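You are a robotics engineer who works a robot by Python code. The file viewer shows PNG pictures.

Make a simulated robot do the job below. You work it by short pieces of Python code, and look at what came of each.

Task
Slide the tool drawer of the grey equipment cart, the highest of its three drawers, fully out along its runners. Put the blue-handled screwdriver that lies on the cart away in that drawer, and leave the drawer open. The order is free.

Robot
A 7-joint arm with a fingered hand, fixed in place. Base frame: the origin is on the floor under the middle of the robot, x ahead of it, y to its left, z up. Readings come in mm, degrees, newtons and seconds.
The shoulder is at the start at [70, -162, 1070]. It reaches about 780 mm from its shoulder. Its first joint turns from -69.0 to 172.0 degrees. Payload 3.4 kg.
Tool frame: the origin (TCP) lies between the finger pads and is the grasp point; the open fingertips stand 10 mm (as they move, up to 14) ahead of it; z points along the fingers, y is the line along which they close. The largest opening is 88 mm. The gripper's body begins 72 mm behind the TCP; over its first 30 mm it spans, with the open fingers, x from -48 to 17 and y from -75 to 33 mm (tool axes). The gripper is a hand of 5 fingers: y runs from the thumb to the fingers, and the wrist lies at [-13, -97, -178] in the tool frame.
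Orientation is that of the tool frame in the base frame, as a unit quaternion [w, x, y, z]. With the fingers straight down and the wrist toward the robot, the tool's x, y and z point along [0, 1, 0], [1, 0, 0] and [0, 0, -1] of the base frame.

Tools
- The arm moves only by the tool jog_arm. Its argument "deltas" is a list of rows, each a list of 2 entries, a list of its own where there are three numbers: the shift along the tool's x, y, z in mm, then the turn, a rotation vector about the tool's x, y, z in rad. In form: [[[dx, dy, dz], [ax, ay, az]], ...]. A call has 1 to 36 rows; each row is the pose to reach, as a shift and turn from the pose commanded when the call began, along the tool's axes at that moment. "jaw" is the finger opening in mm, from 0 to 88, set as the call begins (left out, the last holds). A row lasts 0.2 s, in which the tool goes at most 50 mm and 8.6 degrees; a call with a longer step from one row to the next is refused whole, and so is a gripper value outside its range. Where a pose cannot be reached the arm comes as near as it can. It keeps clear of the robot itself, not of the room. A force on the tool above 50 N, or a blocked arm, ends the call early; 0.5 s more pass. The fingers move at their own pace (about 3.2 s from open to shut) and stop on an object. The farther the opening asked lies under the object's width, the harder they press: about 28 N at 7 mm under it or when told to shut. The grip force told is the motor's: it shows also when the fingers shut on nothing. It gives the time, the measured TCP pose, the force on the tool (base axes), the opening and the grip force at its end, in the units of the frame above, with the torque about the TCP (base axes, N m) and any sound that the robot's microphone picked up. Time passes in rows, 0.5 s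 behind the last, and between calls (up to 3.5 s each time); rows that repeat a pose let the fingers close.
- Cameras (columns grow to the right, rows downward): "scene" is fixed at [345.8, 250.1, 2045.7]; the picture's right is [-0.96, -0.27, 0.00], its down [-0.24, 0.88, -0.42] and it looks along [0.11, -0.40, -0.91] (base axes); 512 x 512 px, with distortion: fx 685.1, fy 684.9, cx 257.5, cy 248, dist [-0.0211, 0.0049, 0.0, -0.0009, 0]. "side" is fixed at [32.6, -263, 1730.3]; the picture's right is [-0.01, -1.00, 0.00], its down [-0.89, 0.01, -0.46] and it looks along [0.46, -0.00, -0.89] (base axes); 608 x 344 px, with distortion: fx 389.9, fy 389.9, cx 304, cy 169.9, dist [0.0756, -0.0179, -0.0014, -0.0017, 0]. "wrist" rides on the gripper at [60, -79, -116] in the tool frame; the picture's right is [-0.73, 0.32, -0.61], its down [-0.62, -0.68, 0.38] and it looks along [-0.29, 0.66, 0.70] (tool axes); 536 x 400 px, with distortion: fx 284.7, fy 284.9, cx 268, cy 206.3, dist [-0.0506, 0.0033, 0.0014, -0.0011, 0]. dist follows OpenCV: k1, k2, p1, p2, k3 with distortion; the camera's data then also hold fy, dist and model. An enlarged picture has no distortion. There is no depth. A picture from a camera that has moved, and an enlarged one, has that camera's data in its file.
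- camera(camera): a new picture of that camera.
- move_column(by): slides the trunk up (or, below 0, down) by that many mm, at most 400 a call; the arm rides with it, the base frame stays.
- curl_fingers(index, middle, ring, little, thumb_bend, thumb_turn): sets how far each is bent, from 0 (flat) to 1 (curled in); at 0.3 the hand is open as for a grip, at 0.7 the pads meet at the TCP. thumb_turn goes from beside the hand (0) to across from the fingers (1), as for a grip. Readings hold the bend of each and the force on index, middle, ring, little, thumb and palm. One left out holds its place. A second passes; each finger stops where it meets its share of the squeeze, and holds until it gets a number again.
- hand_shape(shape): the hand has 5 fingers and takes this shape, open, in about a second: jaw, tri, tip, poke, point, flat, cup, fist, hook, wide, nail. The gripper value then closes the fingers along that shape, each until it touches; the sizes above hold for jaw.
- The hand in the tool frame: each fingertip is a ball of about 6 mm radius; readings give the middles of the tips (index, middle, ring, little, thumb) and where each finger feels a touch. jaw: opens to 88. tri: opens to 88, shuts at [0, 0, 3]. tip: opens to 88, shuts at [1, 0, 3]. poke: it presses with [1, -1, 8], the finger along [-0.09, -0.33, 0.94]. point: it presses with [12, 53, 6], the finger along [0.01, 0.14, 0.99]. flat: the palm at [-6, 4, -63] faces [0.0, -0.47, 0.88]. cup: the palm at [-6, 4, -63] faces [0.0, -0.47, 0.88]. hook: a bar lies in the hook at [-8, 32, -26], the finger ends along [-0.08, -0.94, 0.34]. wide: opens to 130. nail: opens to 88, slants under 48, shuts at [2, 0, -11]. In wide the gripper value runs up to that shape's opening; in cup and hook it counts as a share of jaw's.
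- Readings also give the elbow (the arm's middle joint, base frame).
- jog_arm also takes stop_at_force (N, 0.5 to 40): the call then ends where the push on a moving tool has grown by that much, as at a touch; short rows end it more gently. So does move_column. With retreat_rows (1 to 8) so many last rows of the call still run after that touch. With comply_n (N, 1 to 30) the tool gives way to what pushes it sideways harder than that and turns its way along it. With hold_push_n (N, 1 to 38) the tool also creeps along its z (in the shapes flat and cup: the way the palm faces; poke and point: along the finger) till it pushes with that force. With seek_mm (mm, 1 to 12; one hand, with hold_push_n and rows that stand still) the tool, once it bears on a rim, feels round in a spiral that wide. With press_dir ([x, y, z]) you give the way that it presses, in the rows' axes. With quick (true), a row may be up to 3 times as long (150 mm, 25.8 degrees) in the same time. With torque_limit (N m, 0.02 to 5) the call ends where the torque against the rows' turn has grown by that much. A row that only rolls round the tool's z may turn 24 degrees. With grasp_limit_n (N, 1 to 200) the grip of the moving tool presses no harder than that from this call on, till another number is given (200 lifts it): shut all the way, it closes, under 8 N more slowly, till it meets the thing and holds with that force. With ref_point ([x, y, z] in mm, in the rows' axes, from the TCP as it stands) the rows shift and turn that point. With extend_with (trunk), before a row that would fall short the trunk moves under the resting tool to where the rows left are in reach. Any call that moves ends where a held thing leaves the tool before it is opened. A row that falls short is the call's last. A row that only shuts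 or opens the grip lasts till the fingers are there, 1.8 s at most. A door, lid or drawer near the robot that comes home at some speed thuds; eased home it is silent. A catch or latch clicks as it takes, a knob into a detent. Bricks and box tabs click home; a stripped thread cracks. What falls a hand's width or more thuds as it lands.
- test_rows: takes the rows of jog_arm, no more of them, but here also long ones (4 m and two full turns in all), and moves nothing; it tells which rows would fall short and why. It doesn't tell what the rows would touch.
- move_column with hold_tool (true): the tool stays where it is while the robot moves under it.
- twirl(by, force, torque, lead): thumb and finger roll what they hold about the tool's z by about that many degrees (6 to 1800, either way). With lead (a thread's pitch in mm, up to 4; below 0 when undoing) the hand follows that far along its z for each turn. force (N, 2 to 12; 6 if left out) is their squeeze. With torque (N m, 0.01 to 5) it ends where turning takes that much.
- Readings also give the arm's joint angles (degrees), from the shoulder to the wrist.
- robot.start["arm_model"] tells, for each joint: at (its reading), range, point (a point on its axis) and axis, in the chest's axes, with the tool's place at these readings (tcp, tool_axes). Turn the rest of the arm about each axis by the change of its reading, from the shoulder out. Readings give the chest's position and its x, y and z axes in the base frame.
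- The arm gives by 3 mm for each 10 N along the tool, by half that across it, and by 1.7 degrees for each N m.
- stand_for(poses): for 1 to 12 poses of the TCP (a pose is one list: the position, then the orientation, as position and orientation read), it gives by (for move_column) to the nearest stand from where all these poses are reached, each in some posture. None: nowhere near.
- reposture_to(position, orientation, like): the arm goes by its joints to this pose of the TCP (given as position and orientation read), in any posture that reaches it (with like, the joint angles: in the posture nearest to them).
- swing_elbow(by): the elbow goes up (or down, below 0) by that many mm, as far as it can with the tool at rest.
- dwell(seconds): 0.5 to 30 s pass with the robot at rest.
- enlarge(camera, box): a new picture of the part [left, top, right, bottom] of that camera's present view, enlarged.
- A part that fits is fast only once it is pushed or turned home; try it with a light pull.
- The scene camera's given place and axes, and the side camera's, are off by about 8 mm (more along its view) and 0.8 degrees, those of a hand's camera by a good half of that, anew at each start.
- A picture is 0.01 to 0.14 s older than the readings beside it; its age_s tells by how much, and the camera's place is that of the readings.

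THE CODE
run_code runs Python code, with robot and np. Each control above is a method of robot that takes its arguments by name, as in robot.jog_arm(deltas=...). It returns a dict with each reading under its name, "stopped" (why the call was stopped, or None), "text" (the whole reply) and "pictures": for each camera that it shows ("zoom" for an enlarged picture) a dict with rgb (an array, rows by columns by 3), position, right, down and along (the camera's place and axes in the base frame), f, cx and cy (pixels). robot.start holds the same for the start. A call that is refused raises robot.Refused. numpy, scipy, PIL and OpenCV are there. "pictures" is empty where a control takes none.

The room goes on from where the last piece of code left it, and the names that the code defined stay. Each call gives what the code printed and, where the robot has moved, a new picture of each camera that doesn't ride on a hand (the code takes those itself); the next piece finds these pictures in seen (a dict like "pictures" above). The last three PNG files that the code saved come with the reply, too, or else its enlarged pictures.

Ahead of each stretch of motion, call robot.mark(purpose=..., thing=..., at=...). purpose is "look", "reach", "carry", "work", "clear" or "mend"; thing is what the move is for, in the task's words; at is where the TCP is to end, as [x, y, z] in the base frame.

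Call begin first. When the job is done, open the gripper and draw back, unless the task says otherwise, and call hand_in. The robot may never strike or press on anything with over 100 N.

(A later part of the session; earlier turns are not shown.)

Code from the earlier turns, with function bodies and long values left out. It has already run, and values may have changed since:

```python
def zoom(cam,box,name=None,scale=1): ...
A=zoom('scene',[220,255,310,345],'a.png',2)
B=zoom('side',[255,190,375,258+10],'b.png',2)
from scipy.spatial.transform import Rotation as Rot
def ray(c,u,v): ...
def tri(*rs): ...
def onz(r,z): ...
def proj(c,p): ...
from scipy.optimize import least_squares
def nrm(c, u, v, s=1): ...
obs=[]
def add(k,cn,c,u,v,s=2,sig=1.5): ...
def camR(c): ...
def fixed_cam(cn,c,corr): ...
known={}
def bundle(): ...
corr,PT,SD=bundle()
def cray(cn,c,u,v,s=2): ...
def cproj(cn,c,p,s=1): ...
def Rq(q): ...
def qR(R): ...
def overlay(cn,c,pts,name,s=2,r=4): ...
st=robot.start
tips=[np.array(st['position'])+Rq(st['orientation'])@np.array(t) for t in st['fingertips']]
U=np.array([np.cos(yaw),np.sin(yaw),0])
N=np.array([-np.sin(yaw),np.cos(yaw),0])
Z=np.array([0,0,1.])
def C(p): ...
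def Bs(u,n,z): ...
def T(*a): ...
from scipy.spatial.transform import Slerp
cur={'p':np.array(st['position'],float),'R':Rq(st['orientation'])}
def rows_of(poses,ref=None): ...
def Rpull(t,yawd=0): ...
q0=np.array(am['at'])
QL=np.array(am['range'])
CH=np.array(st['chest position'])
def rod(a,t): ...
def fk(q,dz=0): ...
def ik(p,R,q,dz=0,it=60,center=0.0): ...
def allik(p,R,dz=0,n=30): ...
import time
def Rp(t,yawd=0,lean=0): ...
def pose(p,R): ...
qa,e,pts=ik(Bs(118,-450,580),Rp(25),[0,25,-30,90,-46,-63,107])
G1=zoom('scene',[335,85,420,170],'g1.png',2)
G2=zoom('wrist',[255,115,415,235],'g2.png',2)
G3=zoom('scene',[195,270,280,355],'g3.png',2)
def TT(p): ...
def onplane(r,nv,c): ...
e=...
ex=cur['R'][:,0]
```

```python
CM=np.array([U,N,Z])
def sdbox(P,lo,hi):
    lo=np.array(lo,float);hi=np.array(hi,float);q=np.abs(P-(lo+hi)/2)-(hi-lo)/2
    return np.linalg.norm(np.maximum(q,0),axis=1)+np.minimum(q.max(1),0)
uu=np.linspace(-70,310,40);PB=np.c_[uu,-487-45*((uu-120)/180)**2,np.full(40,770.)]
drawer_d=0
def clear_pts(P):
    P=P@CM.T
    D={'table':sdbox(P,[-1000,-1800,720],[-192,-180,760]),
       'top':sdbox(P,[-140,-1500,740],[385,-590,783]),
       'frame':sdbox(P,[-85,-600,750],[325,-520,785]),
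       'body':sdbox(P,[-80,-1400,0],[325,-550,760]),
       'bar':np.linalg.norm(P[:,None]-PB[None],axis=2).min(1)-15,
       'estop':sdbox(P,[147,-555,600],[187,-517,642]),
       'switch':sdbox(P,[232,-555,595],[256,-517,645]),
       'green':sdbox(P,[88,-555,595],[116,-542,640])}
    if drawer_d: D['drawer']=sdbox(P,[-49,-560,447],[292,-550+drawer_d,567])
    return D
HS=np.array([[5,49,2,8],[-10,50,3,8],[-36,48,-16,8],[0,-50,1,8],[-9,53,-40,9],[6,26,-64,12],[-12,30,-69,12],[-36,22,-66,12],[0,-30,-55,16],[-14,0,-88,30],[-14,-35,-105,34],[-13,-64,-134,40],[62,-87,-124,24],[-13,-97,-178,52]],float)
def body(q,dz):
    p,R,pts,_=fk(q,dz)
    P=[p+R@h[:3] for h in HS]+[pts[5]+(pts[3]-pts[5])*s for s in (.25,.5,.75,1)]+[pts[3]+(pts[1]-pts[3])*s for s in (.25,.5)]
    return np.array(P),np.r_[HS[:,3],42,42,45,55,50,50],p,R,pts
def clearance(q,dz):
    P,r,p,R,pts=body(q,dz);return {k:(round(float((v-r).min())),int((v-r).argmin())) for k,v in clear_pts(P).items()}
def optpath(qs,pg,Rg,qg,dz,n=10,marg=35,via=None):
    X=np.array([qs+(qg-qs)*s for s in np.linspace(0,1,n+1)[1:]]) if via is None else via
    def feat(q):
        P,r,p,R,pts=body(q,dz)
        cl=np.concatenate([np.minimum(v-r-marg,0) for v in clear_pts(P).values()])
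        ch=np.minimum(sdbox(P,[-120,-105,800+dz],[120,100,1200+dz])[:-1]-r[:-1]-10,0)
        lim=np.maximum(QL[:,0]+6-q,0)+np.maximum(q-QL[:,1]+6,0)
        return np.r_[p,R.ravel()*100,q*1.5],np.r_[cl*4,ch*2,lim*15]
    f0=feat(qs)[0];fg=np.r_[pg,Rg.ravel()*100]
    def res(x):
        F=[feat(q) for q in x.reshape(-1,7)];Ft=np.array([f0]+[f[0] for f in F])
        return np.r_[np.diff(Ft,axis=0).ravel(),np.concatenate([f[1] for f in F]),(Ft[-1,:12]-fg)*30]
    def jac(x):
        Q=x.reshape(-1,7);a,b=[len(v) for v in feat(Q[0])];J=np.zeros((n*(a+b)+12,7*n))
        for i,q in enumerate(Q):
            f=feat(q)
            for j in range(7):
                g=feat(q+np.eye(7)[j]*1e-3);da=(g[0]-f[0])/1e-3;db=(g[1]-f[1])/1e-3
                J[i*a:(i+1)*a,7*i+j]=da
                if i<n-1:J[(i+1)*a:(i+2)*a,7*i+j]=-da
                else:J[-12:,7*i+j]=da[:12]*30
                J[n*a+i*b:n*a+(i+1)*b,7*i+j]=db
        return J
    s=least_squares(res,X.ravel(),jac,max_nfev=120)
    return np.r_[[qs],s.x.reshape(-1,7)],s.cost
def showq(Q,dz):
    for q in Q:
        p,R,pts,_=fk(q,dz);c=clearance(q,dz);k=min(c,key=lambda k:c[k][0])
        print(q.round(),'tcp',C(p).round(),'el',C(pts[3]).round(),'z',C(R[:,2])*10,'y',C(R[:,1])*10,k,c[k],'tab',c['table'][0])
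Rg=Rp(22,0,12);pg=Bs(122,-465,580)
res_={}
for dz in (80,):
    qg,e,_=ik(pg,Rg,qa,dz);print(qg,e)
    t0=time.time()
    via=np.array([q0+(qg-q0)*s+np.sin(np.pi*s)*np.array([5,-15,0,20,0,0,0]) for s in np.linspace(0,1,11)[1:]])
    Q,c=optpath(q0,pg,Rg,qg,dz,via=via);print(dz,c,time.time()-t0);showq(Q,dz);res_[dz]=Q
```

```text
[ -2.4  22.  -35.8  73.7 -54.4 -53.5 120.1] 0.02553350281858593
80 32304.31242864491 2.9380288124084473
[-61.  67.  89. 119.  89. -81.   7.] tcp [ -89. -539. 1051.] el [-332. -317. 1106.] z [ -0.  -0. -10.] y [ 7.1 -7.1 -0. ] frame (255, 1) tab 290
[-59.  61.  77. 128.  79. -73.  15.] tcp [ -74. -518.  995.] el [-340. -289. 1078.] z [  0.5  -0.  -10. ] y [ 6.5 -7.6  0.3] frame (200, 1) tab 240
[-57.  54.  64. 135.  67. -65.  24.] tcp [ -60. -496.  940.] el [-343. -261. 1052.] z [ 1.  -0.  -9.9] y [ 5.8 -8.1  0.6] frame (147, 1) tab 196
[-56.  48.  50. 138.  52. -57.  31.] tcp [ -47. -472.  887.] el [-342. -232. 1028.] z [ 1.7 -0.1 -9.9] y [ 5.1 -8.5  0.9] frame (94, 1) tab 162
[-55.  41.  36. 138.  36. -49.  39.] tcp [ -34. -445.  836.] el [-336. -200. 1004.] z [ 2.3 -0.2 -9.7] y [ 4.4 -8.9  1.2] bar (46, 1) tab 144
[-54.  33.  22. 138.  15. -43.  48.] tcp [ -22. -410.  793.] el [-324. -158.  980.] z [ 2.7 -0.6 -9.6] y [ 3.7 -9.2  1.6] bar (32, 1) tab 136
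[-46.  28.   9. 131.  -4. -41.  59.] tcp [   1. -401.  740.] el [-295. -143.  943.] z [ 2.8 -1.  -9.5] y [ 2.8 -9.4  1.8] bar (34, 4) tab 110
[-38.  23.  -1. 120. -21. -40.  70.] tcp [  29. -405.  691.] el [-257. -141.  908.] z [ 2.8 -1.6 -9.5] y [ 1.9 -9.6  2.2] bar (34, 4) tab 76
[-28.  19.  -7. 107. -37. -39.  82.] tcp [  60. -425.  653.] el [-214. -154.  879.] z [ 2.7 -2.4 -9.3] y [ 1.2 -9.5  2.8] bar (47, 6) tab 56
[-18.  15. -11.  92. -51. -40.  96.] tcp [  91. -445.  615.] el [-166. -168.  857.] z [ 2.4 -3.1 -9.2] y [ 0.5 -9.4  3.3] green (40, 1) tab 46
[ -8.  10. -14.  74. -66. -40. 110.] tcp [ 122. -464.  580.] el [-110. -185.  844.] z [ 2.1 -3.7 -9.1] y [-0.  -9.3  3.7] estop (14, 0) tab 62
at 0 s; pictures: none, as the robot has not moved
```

```python
from scipy.interpolate import CubicSpline
from scipy.spatial.transform import RotationSpline
def smooth(poses,step=35,astep=6,ease=True,n=None):
    P=np.array([p for p,_ in poses]);Rs=Rot.from_matrix([R for _,R in poses])
    seg=np.maximum(np.linalg.norm(np.diff(P,axis=0),axis=1)/step,np.degrees((Rs[:-1].inv()*Rs[1:]).magnitude())/astep)
    s=np.r_[0,np.cumsum(seg)]
    n=n or int(np.ceil(s[-1]))+(2 if ease else 0)
    w=np.ones(n)
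    if ease and n>=4: w[[0,-1]]=0.35;w[[1,-2]]=0.7
    ss=np.minimum(np.cumsum(w)/w.sum()*s[-1],s[-1])
    if len(P)>2: cs=CubicSpline(s,P,bc_type='natural');PP=cs(ss)
    else: PP=P[0]+np.outer(ss/s[-1],P[1]-P[0])
    RR=Slerp(s,Rs)(ss).as_matrix()
    return list(zip(PP,RR))
def test(poses,dz=0):
    return robot.test_rows(deltas=rows_of([(p-np.array([0,0,dz]),R) for p,R in poses]))['text'].split('\nfingertips')[0]
for dz in (0,50,80,110):
  Rg=Rp(22,0,12);pg=Bs(118,-470,560)
  qg,e,_=ik(pg,Rg,Q[-1],dz)
  Qd,c=optpath(q0,pg,Rg,qg,dz,via=Q[1:]);res_[dz]=Qd
  path=[fk(q,dz)[:2] for q in Qd[1:-1]]
  for t,y,l in [(22,0,12),(18,0,18),(22,6,15)]:
    Rg=Rp(t,y,l)
    ps=path+[(pg,Rg),(Bs(122,-515,518),Rg)]+[(Bs(122,-515+d,518),Rg) for d in range(20,401,20)]
    print(dz,(t,y,l),'(d=(row-11)*20)',test(ps,dz)[:230])
```

```text
0 (22, 0, 12) (d=(row-11)*20) would fall short: row 7, 27, 28, 29, 30, 31 (row 7: the arm would meet the robot's body; short by 43.0 mm and 7.0 degrees; no clear posture reaches the last pose from here; it does with the tool turned by [19.0, 22.0, 6.0] degrees
0 (18, 0, 18) (d=(row-11)*20) would fall short: row 7, 29, 30, 31 (row 7: the arm would meet the robot's body; short by 43.0 mm and 7.0 degrees; no clear posture reaches the last pose from here; it does with the tool turned by [14.0, 1.0, 6.0] degrees about th
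0 (22, 6, 15) (d=(row-11)*20) would fall short: row 7, 29, 30, 31 (row 7: the arm would meet the robot's body; short by 43.0 mm and 7.0 degrees; no clear posture reaches the last pose from here; it does with the tool turned by [13.0, 2.0, 7.0] degrees about th
50 (22, 0, 12) (d=(row-11)*20) would fall short: row 7, 29, 30, 31 (row 7: the arm would meet the robot's body; short by 26.0 mm and 2.0 degrees; no clear posture reaches the last pose from here; it does with the tool turned by [19.0, 22.0, 6.0] degrees about t
50 (18, 0, 18) (d=(row-11)*20) would fall short: row 7, 30, 31 (row 7: the arm would meet the robot's body; short by 26.0 mm and 2.0 degrees; no clear posture reaches the last pose from here; it does with the tool turned by [9.0, 11.0, 4.0] degrees about the ba
50 (22, 6, 15) (d=(row-11)*20) would fall short: row 7, 30, 31 (row 7: the arm would meet the robot's body; short by 26.0 mm and 2.0 degrees; no clear posture reaches the last pose from here; it does with the tool turned by [8.0, 12.0, 4.0] degrees about the ba
80 (22, 0, 12) (d=(row-11)*20) would fall short: row 8, 30, 31 (row 8: the arm would meet the robot's body; short by 55.0 mm and 5.0 degrees; no clear posture reaches the last pose from here; it does with the tool turned by [19.0, 22.0, 6.0] degrees about the b
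80 (18, 0, 18) (d=(row-11)*20) would fall short: row 8 (row 8: the arm would meet the robot's body; short by 55.0 mm and 5.0 degrees; no clear posture reaches the last pose from here; it does with the tool turned by [9.0, 11.0, 4.0] degrees about the base axes;
80 (22, 6, 15) (d=(row-11)*20) would fall short: row 8 (row 8: the arm would meet the robot's body; short by 55.0 mm and 5.0 degrees; no clear posture reaches the last pose from here; it does with the tool turned by [8.0, 12.0, 4.0] degrees about the base axes;
110 (22, 0, 12) (d=(row-11)*20) would fall short: row 8, 11, 12, 13, 27, 28, 29, 30, 31 (row 8: the arm would meet the robot's body; short by 17.0 mm and 2.0 degrees; no clear posture reaches the last pose from here; it does with the tool turned by [19.0, 22.0, 
110 (18, 0, 18) (d=(row-11)*20) would fall short: row 8, 11, 12, 29, 30, 31 (row 8: the arm would meet the robot's body; short by 17.0 mm and 2.0 degrees; no clear posture reaches the last pose from here; it does with the tool turned by [18.0, 22.0, 9.0] degrees
110 (22, 6, 15) (d=(row-11)*20) would fall short: row 8, 11, 12, 13, 28, 29, 30, 31 (row 8: the arm would meet the robot's body; short by 17.0 mm and 2.0 degrees; no clear posture reaches the last pose from here; it does with the tool turned by [16.0, 24.0, 7.0]
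at 0 s; pictures: scene, side
```

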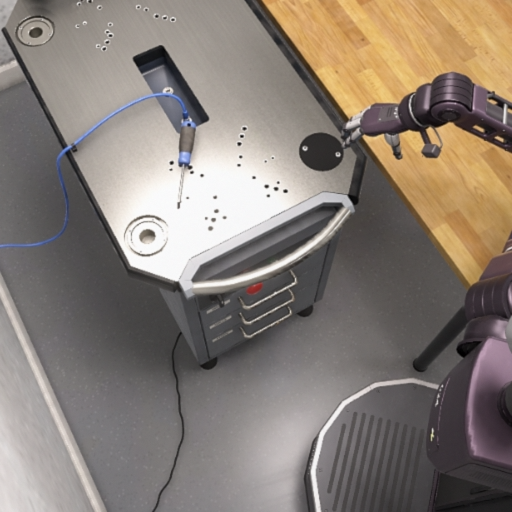

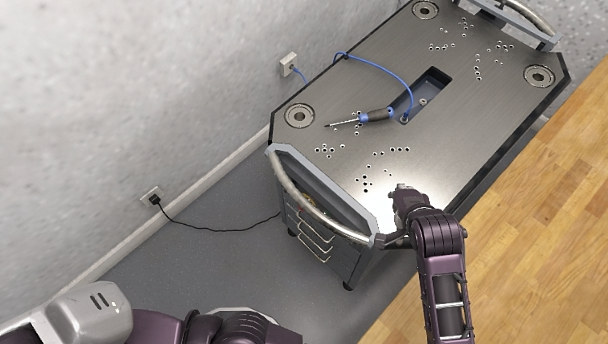

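```python
def simq(poses,q,dz):
    out=[]
    for p,R in poses:
        q,e,_=ik(p,R,q,dz);out.append(q)
    return out
dz=70
Rg=Rp(22,3,15);pg=Bs(116,-470,560)
ps=(cur['p']+[0,0,dz],cur['R'])
for name,wp in {
 'a':[(Bs(-45,-470,890),Rp(5,32,8)),(Bs(-20,-415,790),Rp(10,22,12)),(Bs(30,-405,690),Rp(14,12,15))],
 'b':[(Bs(-55,-475,890),Rp(5,32,5)),(Bs(-35,-425,790),Rp(10,22,8)),(Bs(0,-415,670),Rp(14,12,12))],
 'c':[(Bs(-30,-465,890),Rp(5,38,8)),(Bs(10,-405,790),Rp(10,32,12)),(Bs(70,-400,690),Rp(14,22,15))],
 'd':[(Bs(0,-465,890),Rp(5,42,8)),(Bs(50,-400,790),Rp(10,38,12)),(Bs(100,-400,690),Rp(14,26,15))],
 'e':[(Bs(-30,-465,890),Rp(5,35,12)),(Bs(10,-405,790),Rp(10,25,22)),(Bs(70,-400,690),Rp(14,15,24))],
}.items():
    pp=smooth([ps]+wp+[(pg,Rg)],step=36)
    full=pp+[(Bs(122,-515,518),Rg)]+[(Bs(122,-515+d,518),Rg) for d in range(30,391,30)]
    print(name,len(pp),test(full[:36],dz)[:200])
    if name in 'ac': showq(simq(full,q0,dz),dz)
```

```text
2.9] bar (58, 6) tab 68
[-22.  -5.  15.  96. -23. -18.  44.] tcp [  79. -435.  613.] el [-114.  -87.  844.] z [ 2.9 -2.7 -9.2] y [ 1.1 -9.4  3.2] green (50, 1) tab 84
[-14. -10.  21.  84. -30. -10.  44.] tcp [  97. -452.  587.] el [-68. -98. 838.] z [ 2.9 -3.1 -9.1] y [ 0.8 -9.3  3.5] green (33, 1) tab 112
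[ -7. -14.  29.  75. -35.  -3.  43.] tcp [ 110. -464.  569.] el [ -32. -111.  837.] z [ 2.8 -3.4 -9. ] y [ 0.6 -9.3  3.7] green (24, 1) tab 135
[ -3. -16.  34.  70. -38.   2.  41.] tcp [ 116. -470.  560.] el [ -14. -120.  838.] z [ 2.8 -3.5 -9. ] y [ 0.5 -9.3  3.7] body (23, 1) tab 149
[ 13.  -9.  53.  41. -41.  17.  30.] tcp [ 122. -515.  518.] el [  15. -208.  844.] z [ 2.8 -3.5 -9. ] y [ 0.5 -9.3  3.7] body (-22, 1) tab 168
[  9. -13.  51.  48. -42.  16.  32.] tcp [ 122. -485.  518.] el [  15. -174.  841.] z [ 2.8 -3.5 -9. ] y [ 0.5 -9.3  3.7] body (8, 1) tab 168
[  5. -17.  50.  53. -42.  17.  32.] tcp [ 122. -455.  518.] el [  17. -144.  842.] z [ 2.8 -3.5 -9. ] y [ 0.5 -9.3  3.7] body (38, 1) tab 172
[  2. -21.  50.  57. -42.  18.  32.] tcp [ 122. -425.  518.] el [  18. -118.  845.] z [ 2.8 -3.5 -9. ] y [ 0.5 -9.3  3.7] estop (66, 4) tab 178
[ -3. -23.  44.  60. -30.  18.  23.] tcp [ 122. -395.  518.] el [ 10. -94. 848.] z [ 2.8 -3.5 -9. ] y [ 0.5 -9.3  3.7] estop (90, 4) tab 176
[ -9. -23.  35.  62. -10.  19.   9.] tcp [ 122. -365.  518.] el [ -7. -73. 850.] z [ 2.8 -3.5 -9. ] y [ 0.5 -9.3  3.7] estop (117, 4) tab 171
[-14. -23.  28.  63.   5.  21.  -2.] tcp [ 122. -335.  518.] el [-20. -56. 853.] z [ 2.8 -3.5 -9. ] y [ 0.5 -9.3  3.7] estop (144, 0) tab 170
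[-18. -23.  22.  63.  15.  25.  -9.] tcp [ 122. -305.  518.] el [-32. -41. 858.] z [ 2.8 -3.5 -9. ] y [ 0.5 -9.3  3.7] estop (171, 0) tab 172
[-21. -23.  17.  62.  21.  29. -13.] tcp [ 122. -275.  518.] el [-40. -29. 862.] z [ 2.8 -3.5 -9. ] y [ 0.5 -9.3  3.7] table (177, 16) tab 177
[-24. -23.  12.  61.  26.  34. -16.] tcp [ 122. -245.  518.] el [-48. -19. 867.] z [ 2.8 -3.5 -9. ] y [ 0.5 -9.3  3.7] table (182, 16) tab 182
[-26. -23.   8.  58.  28.  39. -17.] tcp [ 122. -215.  518.] el [-52. -11. 871.] z [ 2.8 -3.5 -9. ] y [ 0.5 -9.3  3.7] table (189, 16) tab 189
[-27. -23.   3.  55.  31.  45. -17.] tcp [ 122. -185.  518.] el [-55.  -6. 874.] z [ 2.8 -3.5 -9. ] y [ 0.5 -9.3  3.7] table (194, 17) tab 194
[-28. -23.  -1.  50.  33.  51. -17.] tcp [ 122. -155.  518.] el [-55.  -3. 876.] z [ 2.8 -3.5 -9. ] y [ 0.5 -9.3  3.7] table (197, 17) tab 197
[-27. -23.  -6.  44.  36.  58. -17.] tcp [ 122. -125.  518.] el [-52.  -3. 876.] z [ 2.8 -3.5 -9. ] y [ 0.5 -9.3  3.7] table (199, 17) tab 199
b 18 would fall short: row 14, 32 (row 14: the arm would meet the robot's body; short by 34.0 mm and 2.0 degrees; no clear posture reaches the last pose from here; it does with the tool turned by [9.0, 12.
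c 18 would fall short: row 15, 32 (row 15: the arm would meet the robot's body; short by 36.0 mm and 5.0 degrees; no clear posture reaches the last pose from here; it does with the tool turned by [9.0, 12.
[-62.  66.  87. 121.  88. -78.   8.] tcp [ -85. -535. 1028.] el [-334. -310. 1092.] z [  0.1   0.  -10. ] y [ 7.  -7.1  0.1] frame (233, 1) tab 268
[-63.  64.  83. 125.  85. -74.  11.] tcp [ -76. -526. 1007.] el [-339. -300. 1086.] z [  0.3   0.1 -10. ] y [ 6.9 -7.2  0.2] frame (212, 1) tab 250
[-63.  61.  77. 129.  80. -67.  15.] tcp [ -64. -512.  977.] el [-343. -287. 1079.] z [  0.7   0.1 -10. ] y [ 6.7 -7.4  0.4] frame (182, 1) tab 226
[-64.  59.  70. 133.  74. -61.  20.] tcp [ -52. -497.  947.] el [-346. -276. 1072.] z [ 1.   0.1 -9.9] y [ 6.5 -7.5  0.6] frame (153, 1) tab 205
[-64.  57.  62. 136.  66. -56.  26.] tcp [ -40. -481.  917.] el [-348. -266. 1064.] z [ 1.3  0.2 -9.9] y [ 6.3 -7.7  0.7] frame (124, 1) tab 186
[-63.  55.  53. 139.  56. -51.  32.] tcp [ -29. -464.  888.] el [-348. -256. 1053.] z [ 1.6  0.2 -9.9] y [ 6.1 -7.9  0.9] bar (95, 1) tab 172
[-61.  51.  43. 141.  44. -48.  38.] tcp [ -19. -445.  860.] el [-346. -241. 1035.] z [ 2.   0.  -9.8] y [ 5.9 -8.   1.1] bar (69, 1) tab 163
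[-56.  47.  32. 141.  33. -47.  41.] tcp [  -9. -426.  831.] el [-340. -222. 1009.] z [ 2.3 -0.1 -9.7] y [ 5.6 -8.2  1.4] bar (47, 1) tab 160
[-52.  41.  22. 140.  23. -45.  42.] tcp [   4. -410.  802.] el [-328. -198.  979.] z [ 2.5 -0.3 -9.7] y [ 5.3 -8.3  1.6] bar (32, 1) tab 157
[-47.  34.  14. 137.  14. -44.  42.] tcp [  20. -399.  772.] el [-307. -173.  947.] z [ 2.8 -0.5 -9.6] y [ 4.9 -8.5  1.9] bar (25, 2) tab 132
[-42.  26.   8. 132.   7. -41.  41.] tcp [  39. -395.  742.] el [-279. -149.  916.] z [ 3.  -0.7 -9.5] y [ 4.5 -8.7  2.1] bar (24, 2) tab 102
[-37.  20.   5. 125.   1. -38.  40.] tcp [  58. -396.  711.] el [-248. -132.  892.] z [ 3.2 -1.  -9.4] y [ 4.  -8.9  2.3] bar (26, 4) tab 78
[-33.  13.   4. 117.  -5. -33.  41.] tcp [  75. -403.  681.] el [-213. -118.  872.] z [ 3.3 -1.4 -9.4] y [ 3.4 -9.1  2.5] bar (34, 4) tab 59
[-28.   6.   5. 108. -12. -27.  41.] tcp [  88. -415.  651.] el [-171. -104.  855.] z [ 3.2 -1.9 -9.3] y [ 2.7 -9.2  2.8] bar (49, 6) tab 58
[-22.  -2.  10.  97. -19. -20.  42.] tcp [  99. -431.  621.] el [-126.  -98.  844.] z [ 3.1 -2.4 -9.2] y [ 2.  -9.3  3.1] estop (45, 0) tab 76
[-15.  -9.  18.  85. -27. -11.  42.] tcp [ 108. -449.  591.] el [ -75. -102.  837.] z [ 3.  -3.  -9.1] y [ 1.3 -9.3  3.4] estop (28, 0) tab 105
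[ -8. -13.  28.  76. -34.  -3.  41.] tcp [ 113. -463.  570.] el [ -35. -111.  836.] z [ 2.8 -3.3 -9. ] y [ 0.7 -9.3  3.6] estop (21, 0) tab 133
[ -4. -16.  34.  70. -37.   2.  40.] tcp [ 116. -470.  560.] el [ -14. -120.  838.] z [ 2.8 -3.5 -9. ] y [ 0.5 -9.3  3.7] body (23, 1) tab 148
[ 13.  -9.  52.  41. -40.  17.  29.] tcp [ 122. -515.  518.] el [  14. -207.  844.] z [ 2.8 -3.5 -9. ] y [ 0.5 -9.3  3.7] body (-22, 1) tab 167
[  8. -13.  50.  48. -40.  16.  31.] tcp [ 122. -485.  518.] el [  14. -174.  841.] z [ 2.8 -3.5 -9. ] y [ 0.5 -9.3  3.7] body (8, 1) tab 167
[  5. -17.  49.  53. -40.  16.  31.] tcp [ 122. -455.  518.] el [  15. -144.  842.] z [ 2.8 -3.5 -9. ] y [ 0.5 -9.3  3.7] body (38, 1) tab 171
[  1. -21.  49.  57. -41.  18.  31.] tcp [ 122. -425.  518.] el [  17. -118.  845.] z [ 2.8 -3.5 -9. ] y [ 0.5 -9.3  3.7] estop (66, 4) tab 177
[ -3. -23.  44.  60. -30.  18.  23.] tcp [ 122. -395.  518.] el [ 10. -94. 848.] z [ 2.8 -3.5 -9. ] y [ 0.5 -9.3  3.7] estop (90, 4) tab 176
[ -9. -23.  35.  62. -10.  19.   9.] tcp [ 122. -365.  518.] el [ -7. -73. 850.] z [ 2.8 -3.5 -9. ] y [ 0.5 -9.3  3.7] estop (117, 4) tab 171
[-14. -23.  28.  63.   5.  21.  -2.] tcp [ 122. -335.  518.] el [-20. -56. 853.] z [ 2.8 -3.5 -9. ] y [ 0.5 -9.3  3.7] estop (144, 0) tab 170
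[-18. -23.  22.  63.  15.  25.  -9.] tcp [ 122. -305.  518.] el [-32. -41. 858.] z [ 2.8 -3.5 -9. ] y [ 0.5 -9.3  3.7] estop (171, 0) tab 172
[-21. -23.  17.  62.  21.  29. -13.] tcp [ 122. -275.  518.] el [-40. -29. 862.] z [ 2.8 -3.5 -9. ] y [ 0.5 -9.3  3.7] table (177, 16) tab 177
[-24. -23.  12.  61.  26.  34. -16.] tcp [ 122. -245.  518.] el [-48. -19. 867.] z [ 2.8 -3.5 -9. ] y [ 0.5 -9.3  3.7] table (182, 16) tab 182
[-26. -23.   8.  58.  28.  39. -17.] tcp [ 122. -215.  518.] el [-52. -11. 871.] z [ 2.8 -3.5 -9. ] y [ 0.5 -9.3  3.7] table (189, 16) tab 189
[-27. -23.   3.  55.  31.  45. -17.] tcp [ 122. -185.  518.] el [-55.  -6. 874.] z [ 2.8 -3.5 -9. ] y [ 0.5 -9.3  3.7] table (194, 17) tab 194
[-28. -23.  -1.  50.  33.  51. -17.] tcp [ 122. -155.  518.] el [-55.  -3. 876.] z [ 2.8 -3.5 -9. ] y [ 0.5 -9.3  3.7] table (197, 17) tab 197
[-27. -23.  -6.  44.  36.  58. -17.] tcp [ 122. -125.  518.] el [-52.  -3. 876.] z [ 2.8 -3.5 -9. ] y [ 0.5 -9.3  3.7] table (199, 17) tab 199
d 19 would fall short: row 33 (row 33: the arm would meet the robot's body; short by 9.0 mm and 0.0 degrees; no clear posture reaches the last pose from here; it does with the tool turned by [9.0, 12.0, 4.
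e 18 would fall short: row 14, 32 (row 14: the arm would meet the robot's body; short by 22.0 mm and 3.0 degrees; no clear posture reaches the last pose from here; it does with the tool turned by [9.0, 12.
at 0 s; pictures: scene, side
```

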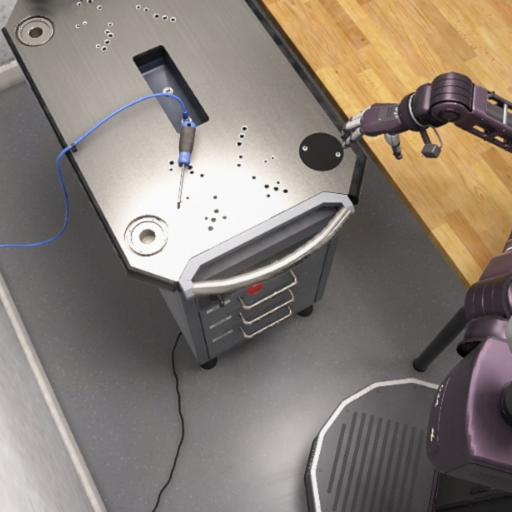

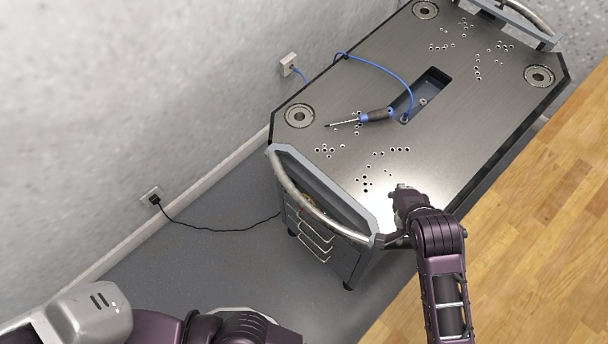

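```python
def rep(r):
    global last;last=r
    p=np.array(r['position'])
    print('t',r['time'],'stop',r['stopped'],'pos',p,'C',C(p),'F',C(np.array(r['contact_force'])),'T',r['torque'],'open',r['opening'],'gf',r['gripper_force'])
    print('  q',r['joint angles'],'elbow',C(np.array(r['elbow'])),'chest',r['chest position'],'ff',r['finger forces'],'bend',r['bend'])
    for k in r:
        if k not in st and k!='pictures':print('  ',k,r[k])
def sync(r): cur['p']=np.array(r['position'],float);cur['R']=Rq(r['orientation'])
def go(poses,**kw):
    r=robot.jog_arm(deltas=rows_of(poses),**kw);rep(r)
    if r['stopped'] or kw.get('comply_n') or kw.get('hold_push_n') or np.linalg.norm(np.array(r['position'])-poses[-1][0])>6: sync(r)
    else: cur['p']=np.array(poses[-1][0]);cur['R']=np.array(poses[-1][1])
    print('  err',np.array(r['position'])-poses[-1][0],np.degrees(Rot.from_matrix(Rq(r['orientation'])@poses[-1][1].T).as_rotvec()))
    return r
robot.mark(purpose='reach',thing='handle of the tool drawer',at=Bs(122,-515,520).tolist())
r=robot.move_column(by=70,hold_tool=True);rep(r);sync(r)
dz=r['chest position'][2]-CH[2]
HS_open=HS.copy()
HS[:5]=[[5,21,5,8],[-10,33,-9,8],[-36,22,-10,8],[0,-22,3,8],[-9,41,-33,9]]
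wp=[(Bs(-5,-468,888),Rp(5,42,8)),(Bs(50,-402,790),Rp(10,38,12)),(Bs(98,-398,690),Rp(14,26,15))]
pg=Bs(118,-465,565)
pp=smooth([(cur['p'],cur['R'])]+wp+[(pg,Rg)],step=36)
full=pp+[(Bs(122,-515,518),Rg)]+[(Bs(122,-515+d,518),Rg) for d in range(30,391,30)]
print(len(pp),test(full[:36]));showq(simq(pp,r['joint angles'],dz),dz)
```

```text
t 1.6 stop None pos [ 318.1 -445.2  968.4] C [ -89.9 -539.7  968.4] F [0.4 1.3 0.4] T [0.0, 0.06, 0.01] open 88.0 gf 0.1
  q [-63.7, 62.6, 77.0, 121.6, 82.1, -68.3, 4.9] elbow [-338.6 -295.6 1083.6] chest [-0.2, -3.0, 1139.2] ff [0.1, 0.0, 0.1, 0.0, 0.0, 0.1] bend [0.3, 0.3, 0.3, 0.3, 0.3, 0.97]
17 would fall short: row 14, 31 (row 14: the arm would meet the robot's body; short by 10.0 mm and 2.0 degrees; no clear posture reaches the last pose from here; it does with the tool turned by [9.0, 12.0, 4.0] degrees about the base axes; with extend_with the robot looks for a place from which the rows are in reach)
[-64.  62.  75. 123.  81. -66.   7.] tcp [ -82. -534.  962.] el [-341. -292. 1079.] z [  0.1   0.  -10. ] y [ 7.1 -7.1  0.1] frame (164, 0) tab 212
[-64.  62.  72. 126.  78. -63.  11.] tcp [ -65. -521.  948.] el [-342. -290. 1077.] z [  0.4   0.1 -10. ] y [ 7.  -7.1  0.2] frame (151, 0) tab 208
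[-64.  61.  66. 131.  72. -58.  19.] tcp [ -43. -504.  928.] el [-342. -288. 1073.] z [  0.8   0.2 -10. ] y [ 6.9 -7.2  0.5] frame (132, 0) tab 204
[-64.  61.  58. 135.  64. -53.  26.] tcp [ -22. -485.  908.] el [-341. -287. 1069.] z [ 1.2  0.2 -9.9] y [ 6.8 -7.3  0.7] bar (112, 0) tab 204
[-62.  61.  50. 138.  55. -49.  35.] tcp [  -3. -466.  886.] el [-339. -287. 1061.] z [ 1.6  0.3 -9.9] y [ 6.7 -7.4  0.9] bar (93, 0) tab 204
[-58.  60.  39. 140.  42. -47.  43.] tcp [  12. -446.  862.] el [-336. -285. 1048.] z [ 1.9  0.2 -9.8] y [ 6.5 -7.5  1.1] bar (75, 0) tab 206
[-53.  58.  26. 141.  29. -47.  50.] tcp [  27. -427.  836.] el [-330. -278. 1026.] z [ 2.2  0.1 -9.8] y [ 6.3 -7.6  1.4] bar (58, 2) tab 200
[-46.  53.  14. 140.  19. -46.  52.] tcp [  40. -410.  809.] el [-321. -264.  996.] z [ 2.5  0.  -9.7] y [ 6.2 -7.7  1.6] bar (43, 2) tab 177
[-41.  46.   5. 137.  11. -45.  52.] tcp [  55. -399.  780.] el [-307. -242.  961.] z [ 2.8 -0.2 -9.6] y [ 5.9 -7.9  1.8] bar (36, 2) tab 144
[-36.  38.  -2. 132.   2. -44.  52.] tcp [  72. -393.  748.] el [-284. -212.  925.] z [ 3.  -0.4 -9.5] y [ 5.3 -8.2  2. ] bar (37, 4) tab 110
[-32.  30.  -5. 125.  -4. -41.  52.] tcp [  87. -393.  717.] el [-258. -187.  897.] z [ 3.2 -0.7 -9.4] y [ 4.8 -8.5  2.2] bar (36, 4) tab 82
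[-29.  23.  -5. 117. -10. -36.  53.] tcp [ 100. -399.  685.] el [-229. -165.  876.] z [ 3.3 -1.1 -9.4] y [ 4.1 -8.8  2.5] bar (40, 6) tab 59
[-26.  14.  -3. 109. -19. -31.  54.] tcp [ 108. -411.  655.] el [-191. -139.  857.] z [ 3.3 -1.7 -9.3] y [ 3.3 -9.   2.8] bar (47, 6) tab 50
[-22.   5.   2.  99. -28. -25.  56.] tcp [ 113. -426.  625.] el [-148. -121.  843.] z [ 3.2 -2.3 -9.2] y [ 2.4 -9.2  3.1] table (56, 17) tab 56
[-16.  -4.  11.  87. -39. -16.  59.] tcp [ 116. -444.  595.] el [ -95. -110.  835.] z [ 3.  -2.9 -9.1] y [ 1.4 -9.3  3.4] estop (49, 1) tab 86
[-10. -12.  23.  78. -50.  -6.  61.] tcp [ 117. -458.  575.] el [ -46. -108.  835.] z [ 2.9 -3.3 -9. ] y [ 0.8 -9.3  3.6] estop (41, 0) tab 124
[ -5. -16.  33.  73. -56.   0.  59.] tcp [ 118. -465.  565.] el [ -15. -112.  837.] z [ 2.8 -3.5 -9. ] y [ 0.5 -9.3  3.7] green (40, 4) tab 149
at 2 s; pictures: scene, side
```

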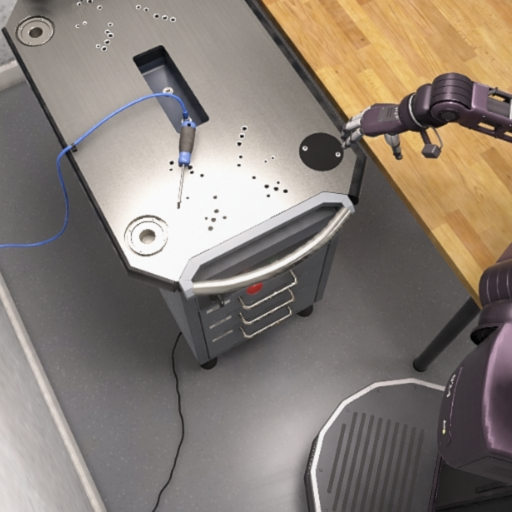

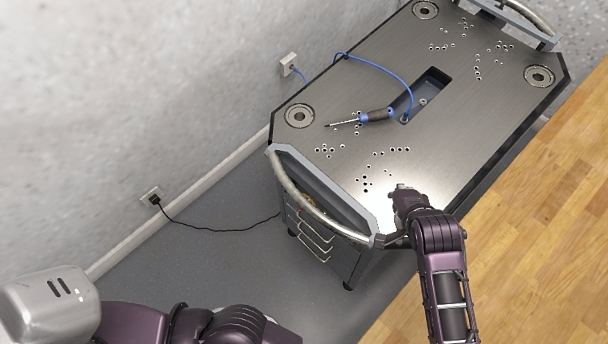

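```python
cands={}
for du in (0,15,30):
  for dy in (0,5):
    for dl in (0,5):
        wp=[(Bs(-5+du,-466,888),Rp(5,42+dy*.6,8+dl*.5)),(Bs(50+du,-400,790),Rp(10,38+dy,12+dl)),(Bs(98+du*.7,-398,690),Rp(14,26+dy,15+dl))]
        pp=smooth([(cur['p'],cur['R'])]+wp+[(pg,Rg)],step=33)
        full=pp+[(Bs(122,-515,518),Rg)]+[(Bs(122,-515+d,518),Rg) for d in range(30,361,30)]
        Qs=simq(pp,last['joint angles'],dz)
        cl=[clearance(q,dz) for q in Qs]
        cands[du,dy,dl]=pp
        print(du,dy,dl,len(pp),{k:min(c[k][0] for c in cl) for k in ('bar','table','estop')},test(full[:36])[:110])
```

```text
0 0 0 18 {'bar': 37, 'table': 50, 'estop': 41} would fall short: row 15 (row 15: the arm would meet the robot's body; short by 10.0 mm and 2.0 degrees; no cl
0 0 5 18 {'bar': 35, 'table': 50, 'estop': 41} would fall short: row 15 (row 15: the arm would meet the robot's body; short by 22.0 mm and 4.0 degrees; no cl
0 5 0 19 {'bar': 36, 'table': 49, 'estop': 41} would fall short: row 16 (row 16: the arm would meet the robot's body; short by 16.0 mm and 3.0 degrees; no cl
0 5 5 19 {'bar': 33, 'table': 47, 'estop': 41} would fall short: row 16 (row 16: the arm would meet the robot's body; short by 24.0 mm and 5.0 degrees; no cl
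15 0 0 19 {'bar': 35, 'table': 43, 'estop': 40} would fall short: row 19 (row 19: the arm would meet the robot's body; short by 11.0 mm and 2.0 degrees; no cl
15 0 5 19 {'bar': 33, 'table': 46, 'estop': 40} would fall short: row 18 (row 18: the arm would meet the robot's body; short by 4.0 mm and 1.0 degrees; no cle
15 5 0 19 {'bar': 34, 'table': 42, 'estop': 40} would fall short: row 18 (row 18: the arm would meet the robot's body; short by 6.0 mm and 1.0 degrees; no cle
15 5 5 19 {'bar': 31, 'table': 47, 'estop': 40} would fall short: row 18 (row 18: the arm would meet the robot's body; short by 6.0 mm and 1.0 degrees; no cle
30 0 0 19 {'bar': 34, 'table': 37, 'estop': 40} would fall short: row 27, 28, 29, 30, 31, 32 (row 27: the arm would meet the robot's body; short by 10.0 mm an
30 0 5 19 {'bar': 33, 'table': 41, 'estop': 40} every row is in reach
30 5 0 19 {'bar': 32, 'table': 36, 'estop': 40} every row is in reach
30 5 5 20 {'bar': 30, 'table': 40, 'estop': 40} would fall short: row 19 (row 19: the arm would meet the robot's body; short by 7.0 mm and 2.0 degrees; no cle
at 2 s; pictures: scene, side
```

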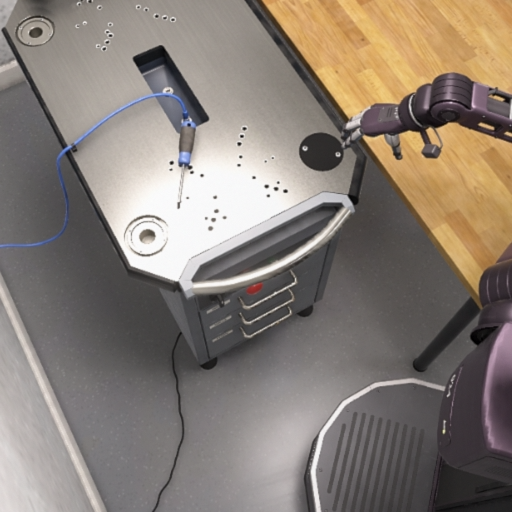

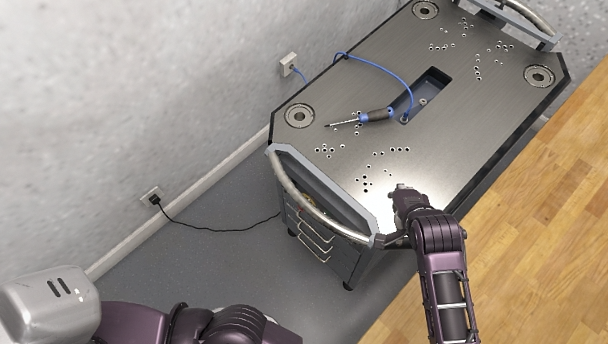

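```python
r=go(cands[30,0,5],jaw=30)
print(r['fingertips'])
W2=robot.camera(camera='wrist')['pictures']['wrist']
def tipsB(r): return [np.array(r['position'])+Rq(r['orientation'])@np.array(t) for t in r['fingertips']]
overlay('wrist',W2,tipsB(r)+[PT['c1L'],PT['c1R'],Bs(192,-550.5,523),Bs(52,-550.5,523),Bs(122,-515.5,523),PT['c2L'],PT['c2R']],'w2.png')
```

```text
t 6.9 stop None pos [ 412.4 -246.4  566.9] C [ 117.4 -465.8  566.9] F [ 0.4  0.1 -0.3] T [0.01, 0.0, 0.01] open 30.0 gf 0.0
  q [-8.8, 14.3, -17.4, 73.2, -67.1, -36.6, 116.4] elbow [-130.  -198.3  839.5] chest [0.6, -2.3, 1139.9] ff [0.1, 0.0, 0.0, 0.1, 0.0, 0.0] bend [0.56, 0.56, 0.57, 0.56, 0.56, 1.0]
   joints allow a turn about the tool's z of [120.0, -160.0]
  err [ 0.2 -1.   1.9] [-0.2 -0.2  0. ]
[[5.7, 21.4, 4.1], [-8.7, 20.9, 3.6], [-23.3, 21.0, -0.3], [-35.9, 23.1, -9.5], [-0.3, -21.9, 1.5]]
at 7 s; pictures: scene, side, w2.png
```

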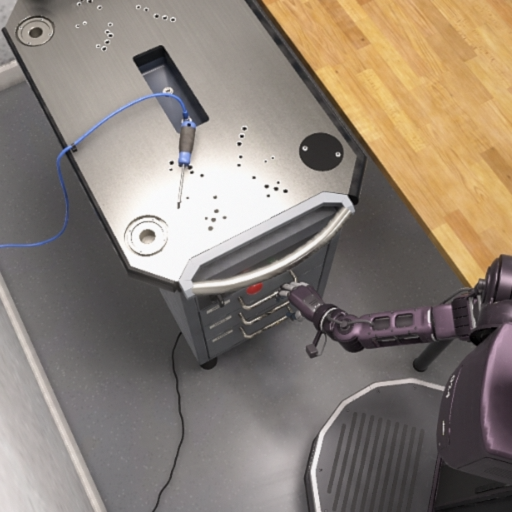

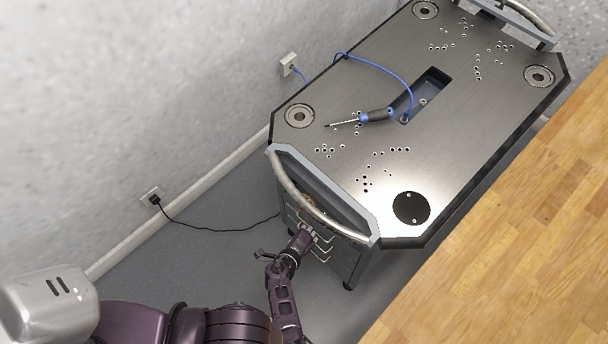

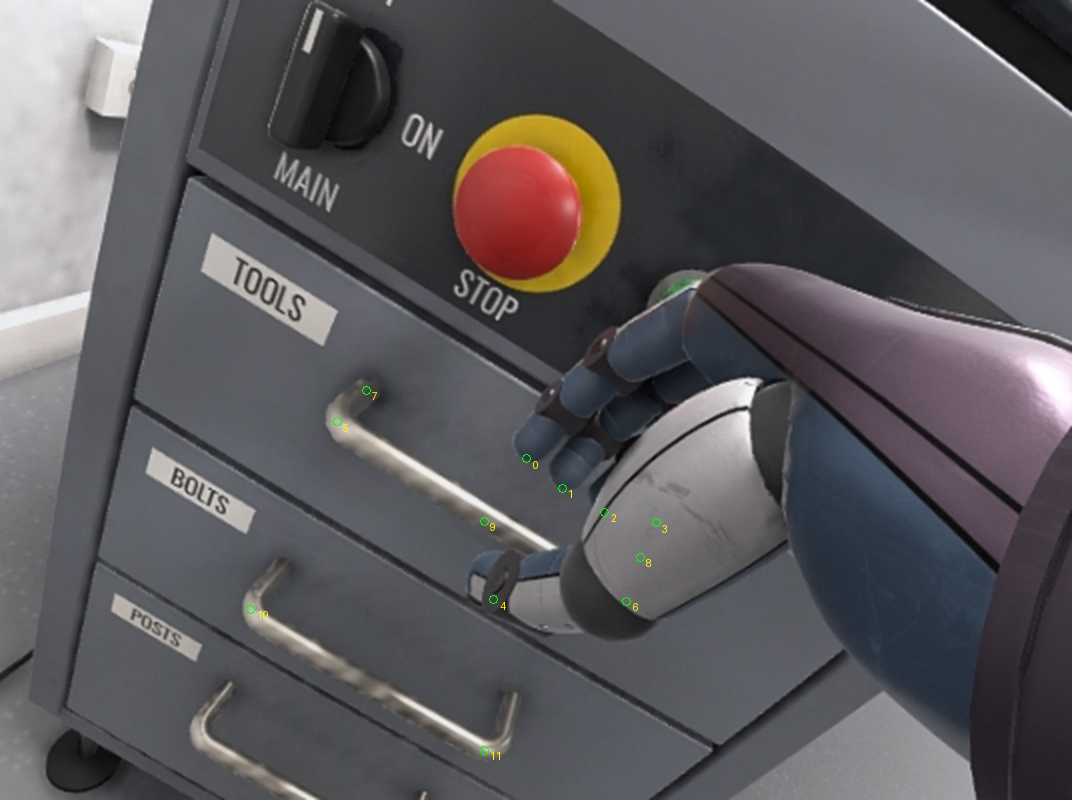

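```python
r2=r
V1=zoom('wrist',[90,165,370,400],'v1.png',2)
V2=zoom('scene',[235,255,325,345]);overlay('scene',V2,tipsB(r2),'v2.png')
V3=zoom('wrist',[220,180,330,320],'v3.png',2)
```

```text
at 7 s; pictures: v1.png, v2.png, v3.png
```

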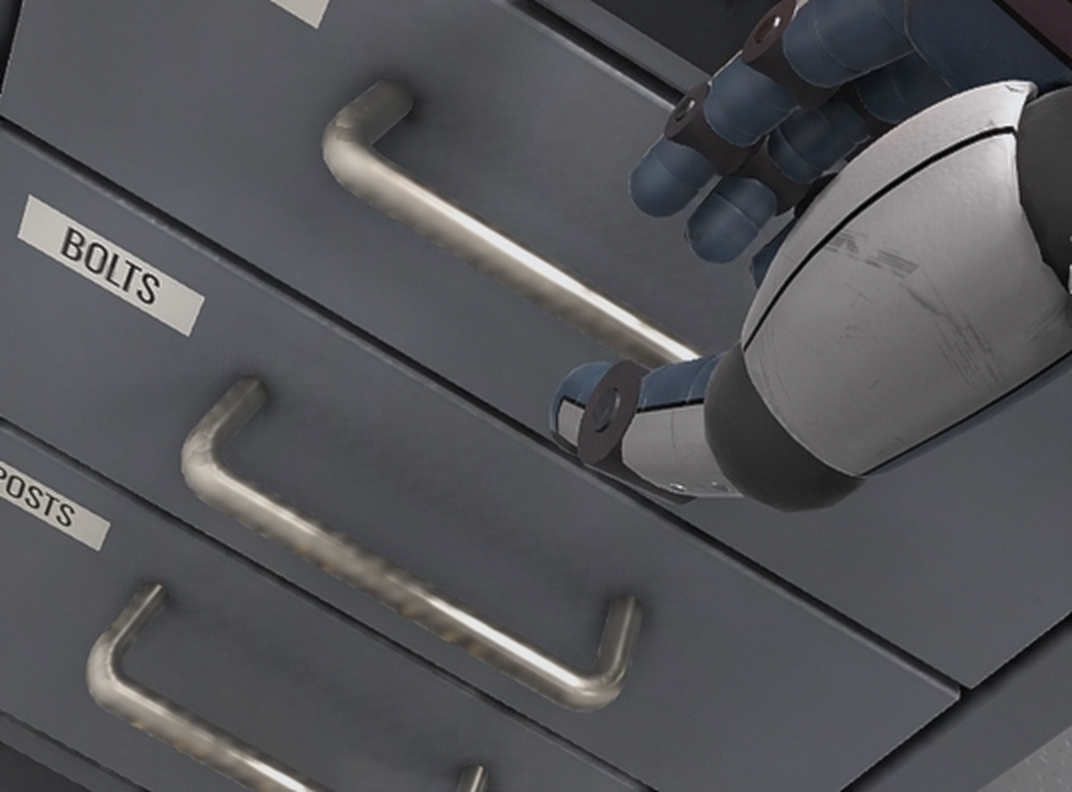

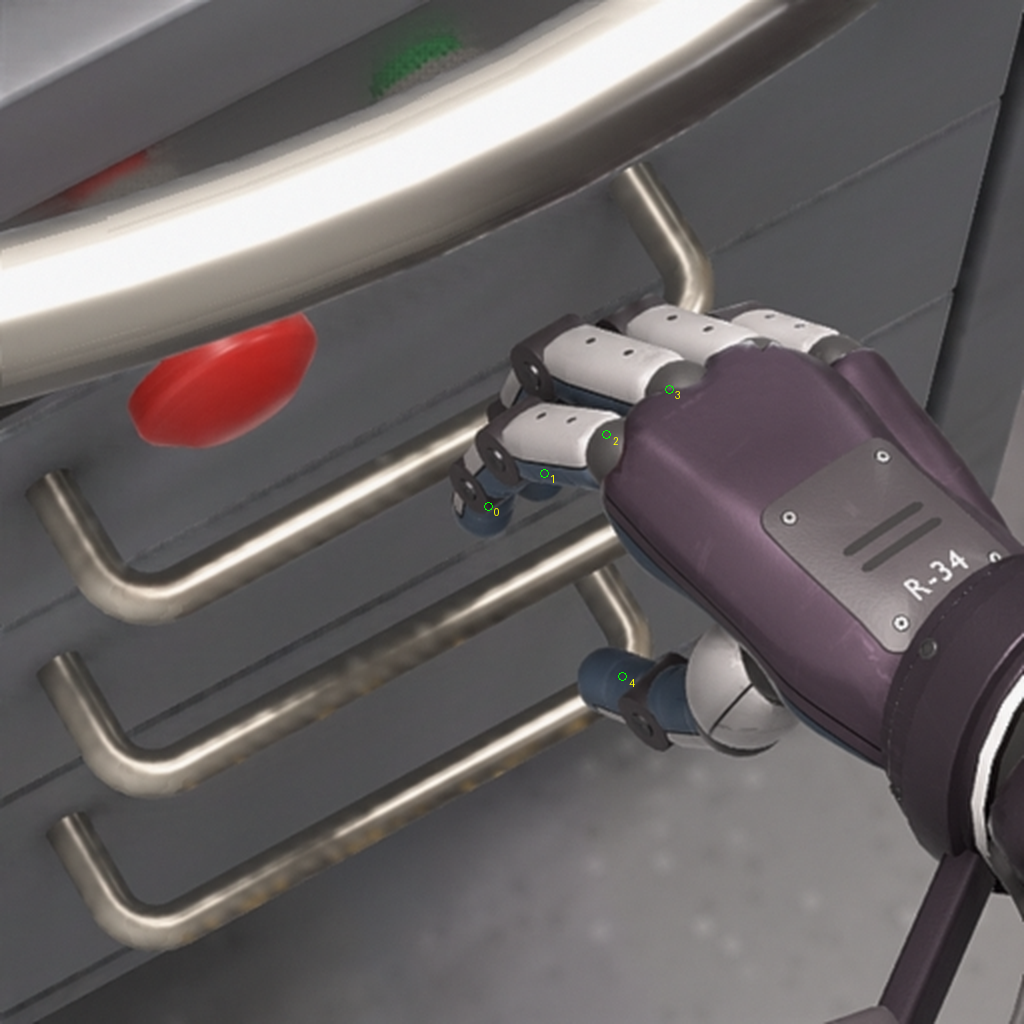

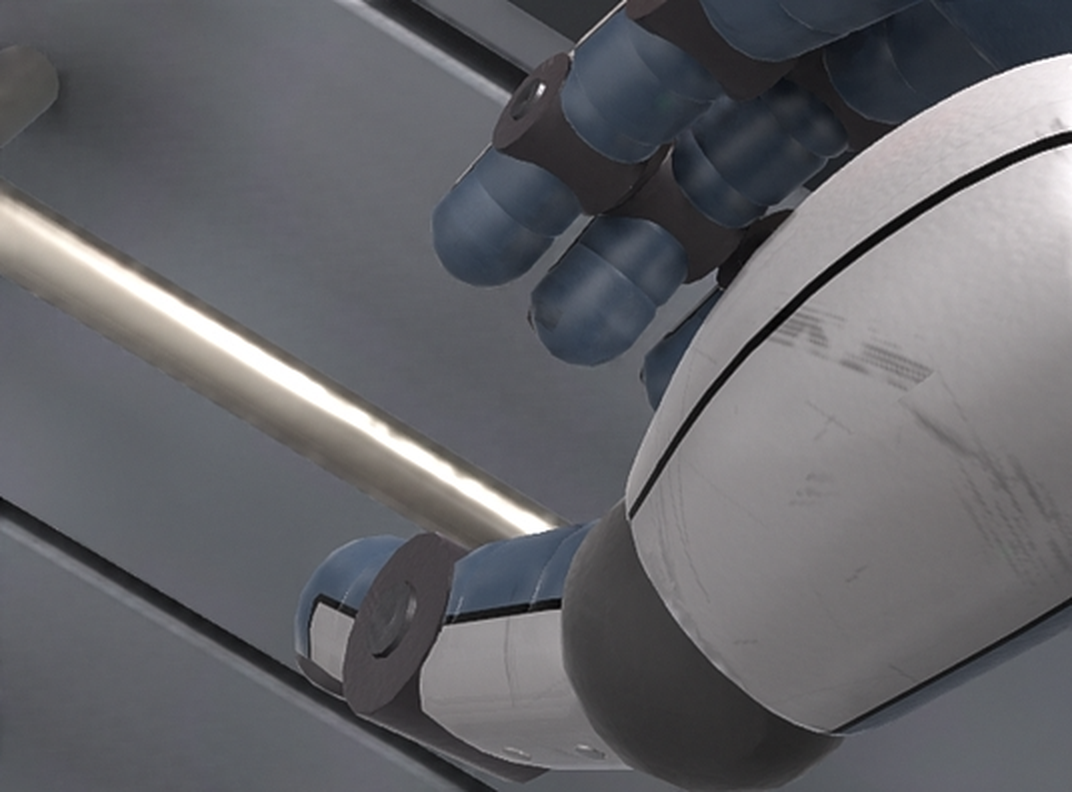

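```python
tb=tipsB(r2)
known['ti2']=(tb[0],0.6);add('ti2','wrist',V3,489,230,2,2);add('ti2','scene',V2,484,508,2,2)
known['tm2']=(tb[1],0.6);add('tm2','wrist',V3,588,310,2,2);add('tm2','scene',V2,539,473,2,3)
known['tt2']=(tb[4],0.8);add('tt2','wrist',V3,370,612,2,5);add('tt2','scene',V2,608,678,2,2)
known['ti1']=(tips[0],0.6);add('ti1','wrist',G2,180,492,2,2);add('ti1','scene',G1,112,735,2,3)
known['tm1']=(tips[1],0.6);add('tm1','wrist',G2,273,586,2,2)
known['tr1']=(tips[2],0.6);add('tr1','wrist',G2,388,655,2,2)
known['tt1']=(tips[4],0.8);add('tt1','scene',G1,764,855,2,3)
add('r1L','wrist',V1,391,100,2,1.5);add('r1L','scene',A,220,481,2,2)
add('r2L','wrist',V1,251,391,2,1.5);add('r2R','wrist',V1,626,604,2,1.5);add('r3L','wrist',V1,155,593,2,1.5);add('r3R','wrist',V1,476,773,2,1.5)
add('c1L','wrist',V1,347,152,2,2);add('c2L','wrist',V1,202,467,2,2);add('c2R','wrist',V1,598,691,2,2);add('c3L','wrist',V1,104,680,2,2)
# better root picks in scene picture
obs[:]=[o for o in obs if not(o[0] in('r2L','r3L') and o[1]=='scene')]
add('r2L','scene',A,228,663,2,2);add('r3L','scene',A,236,825,2,2)
corr,PT,SD=bundle()
for n in PT:
    if n[0] in 'cr': print(n,C(PT[n]),SD[n])
    if n in known: print(n,PT[n]-known[n][0])
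# bar line from scene and wrist planes
def plane(cn,c,a,b):
    o,d1=cray(cn,c,*a);_,d2=cray(cn,c,*b);n=np.cross(d1,d2);n/=np.linalg.norm(n);return n,n@o
pl=plane('wrist',V1,(420,210),(660,355))
print([C(onplane(cray('scene',A,*a),*pl)) for a in [(400,562),(570,475),(780,366)]])
```

```text
cost 154.0183574782263 n 161 top z 776.1494954234785 0.9390851939529153
scene [-5.  -0.1  0.6] [-1.3  0.4 -0.1]
side [-2.   2.1 12.9] [ 0.3 -0.2  0.3]
wrist [-2.1  4.9 -0.6] [0.4 0.6 0.1]
c1L [ 186.8 -519.9  519.8] [1.2 1.  1.7]
c1R [  55.1 -519.   519. ] [1.1 1.1 3.4]
c2L [ 186.9 -520.3  398.3] [1.5 1.3 3.2]
c2R [  54.8 -518.6  400.4] [0.9 1.2 2.4]
c3L [ 186.2 -519.2  277.8] [1.7 1.5 5.1]
c3R [  55.9 -518.6  278. ] [1.3 1.5 5.2]
r1L [ 189.8 -549.9  519.3] [1.  1.  1.4]
r1R [  49.3 -550.3  522.1] [1.3 1.4 4.3]
r2L [ 189.9 -545.9  403.6] [1.1 1.1 2.3]
r2R [  51.  -551.9  397.6] [0.9 1.2 2. ]
r3L [ 190.2 -543.4  290. ] [1.4 1.3 3.7]
r3R [  51.5 -552.1  276.6] [1.1 1.4 3.2]
ti1 [ 0.2 -0.6  0.4]
ti2 [0.1 0.  0.6]
tm1 [-0.5 -0.5 -0.4]
tm2 [ 0.5 -0.   0.7]
tr1 [-0.4 -0.4 -0.2]
tt1 [-0.4 -0.3  0.3]
tt2 [1.3 0.6 0. ]
[array([ 165.3, -516.7,  518.7]), array([ 125.3, -515.7,  519.2]), array([  75.2, -514.9,  519.5])]
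at 7 s; pictures: none, as the robot has not moved
```

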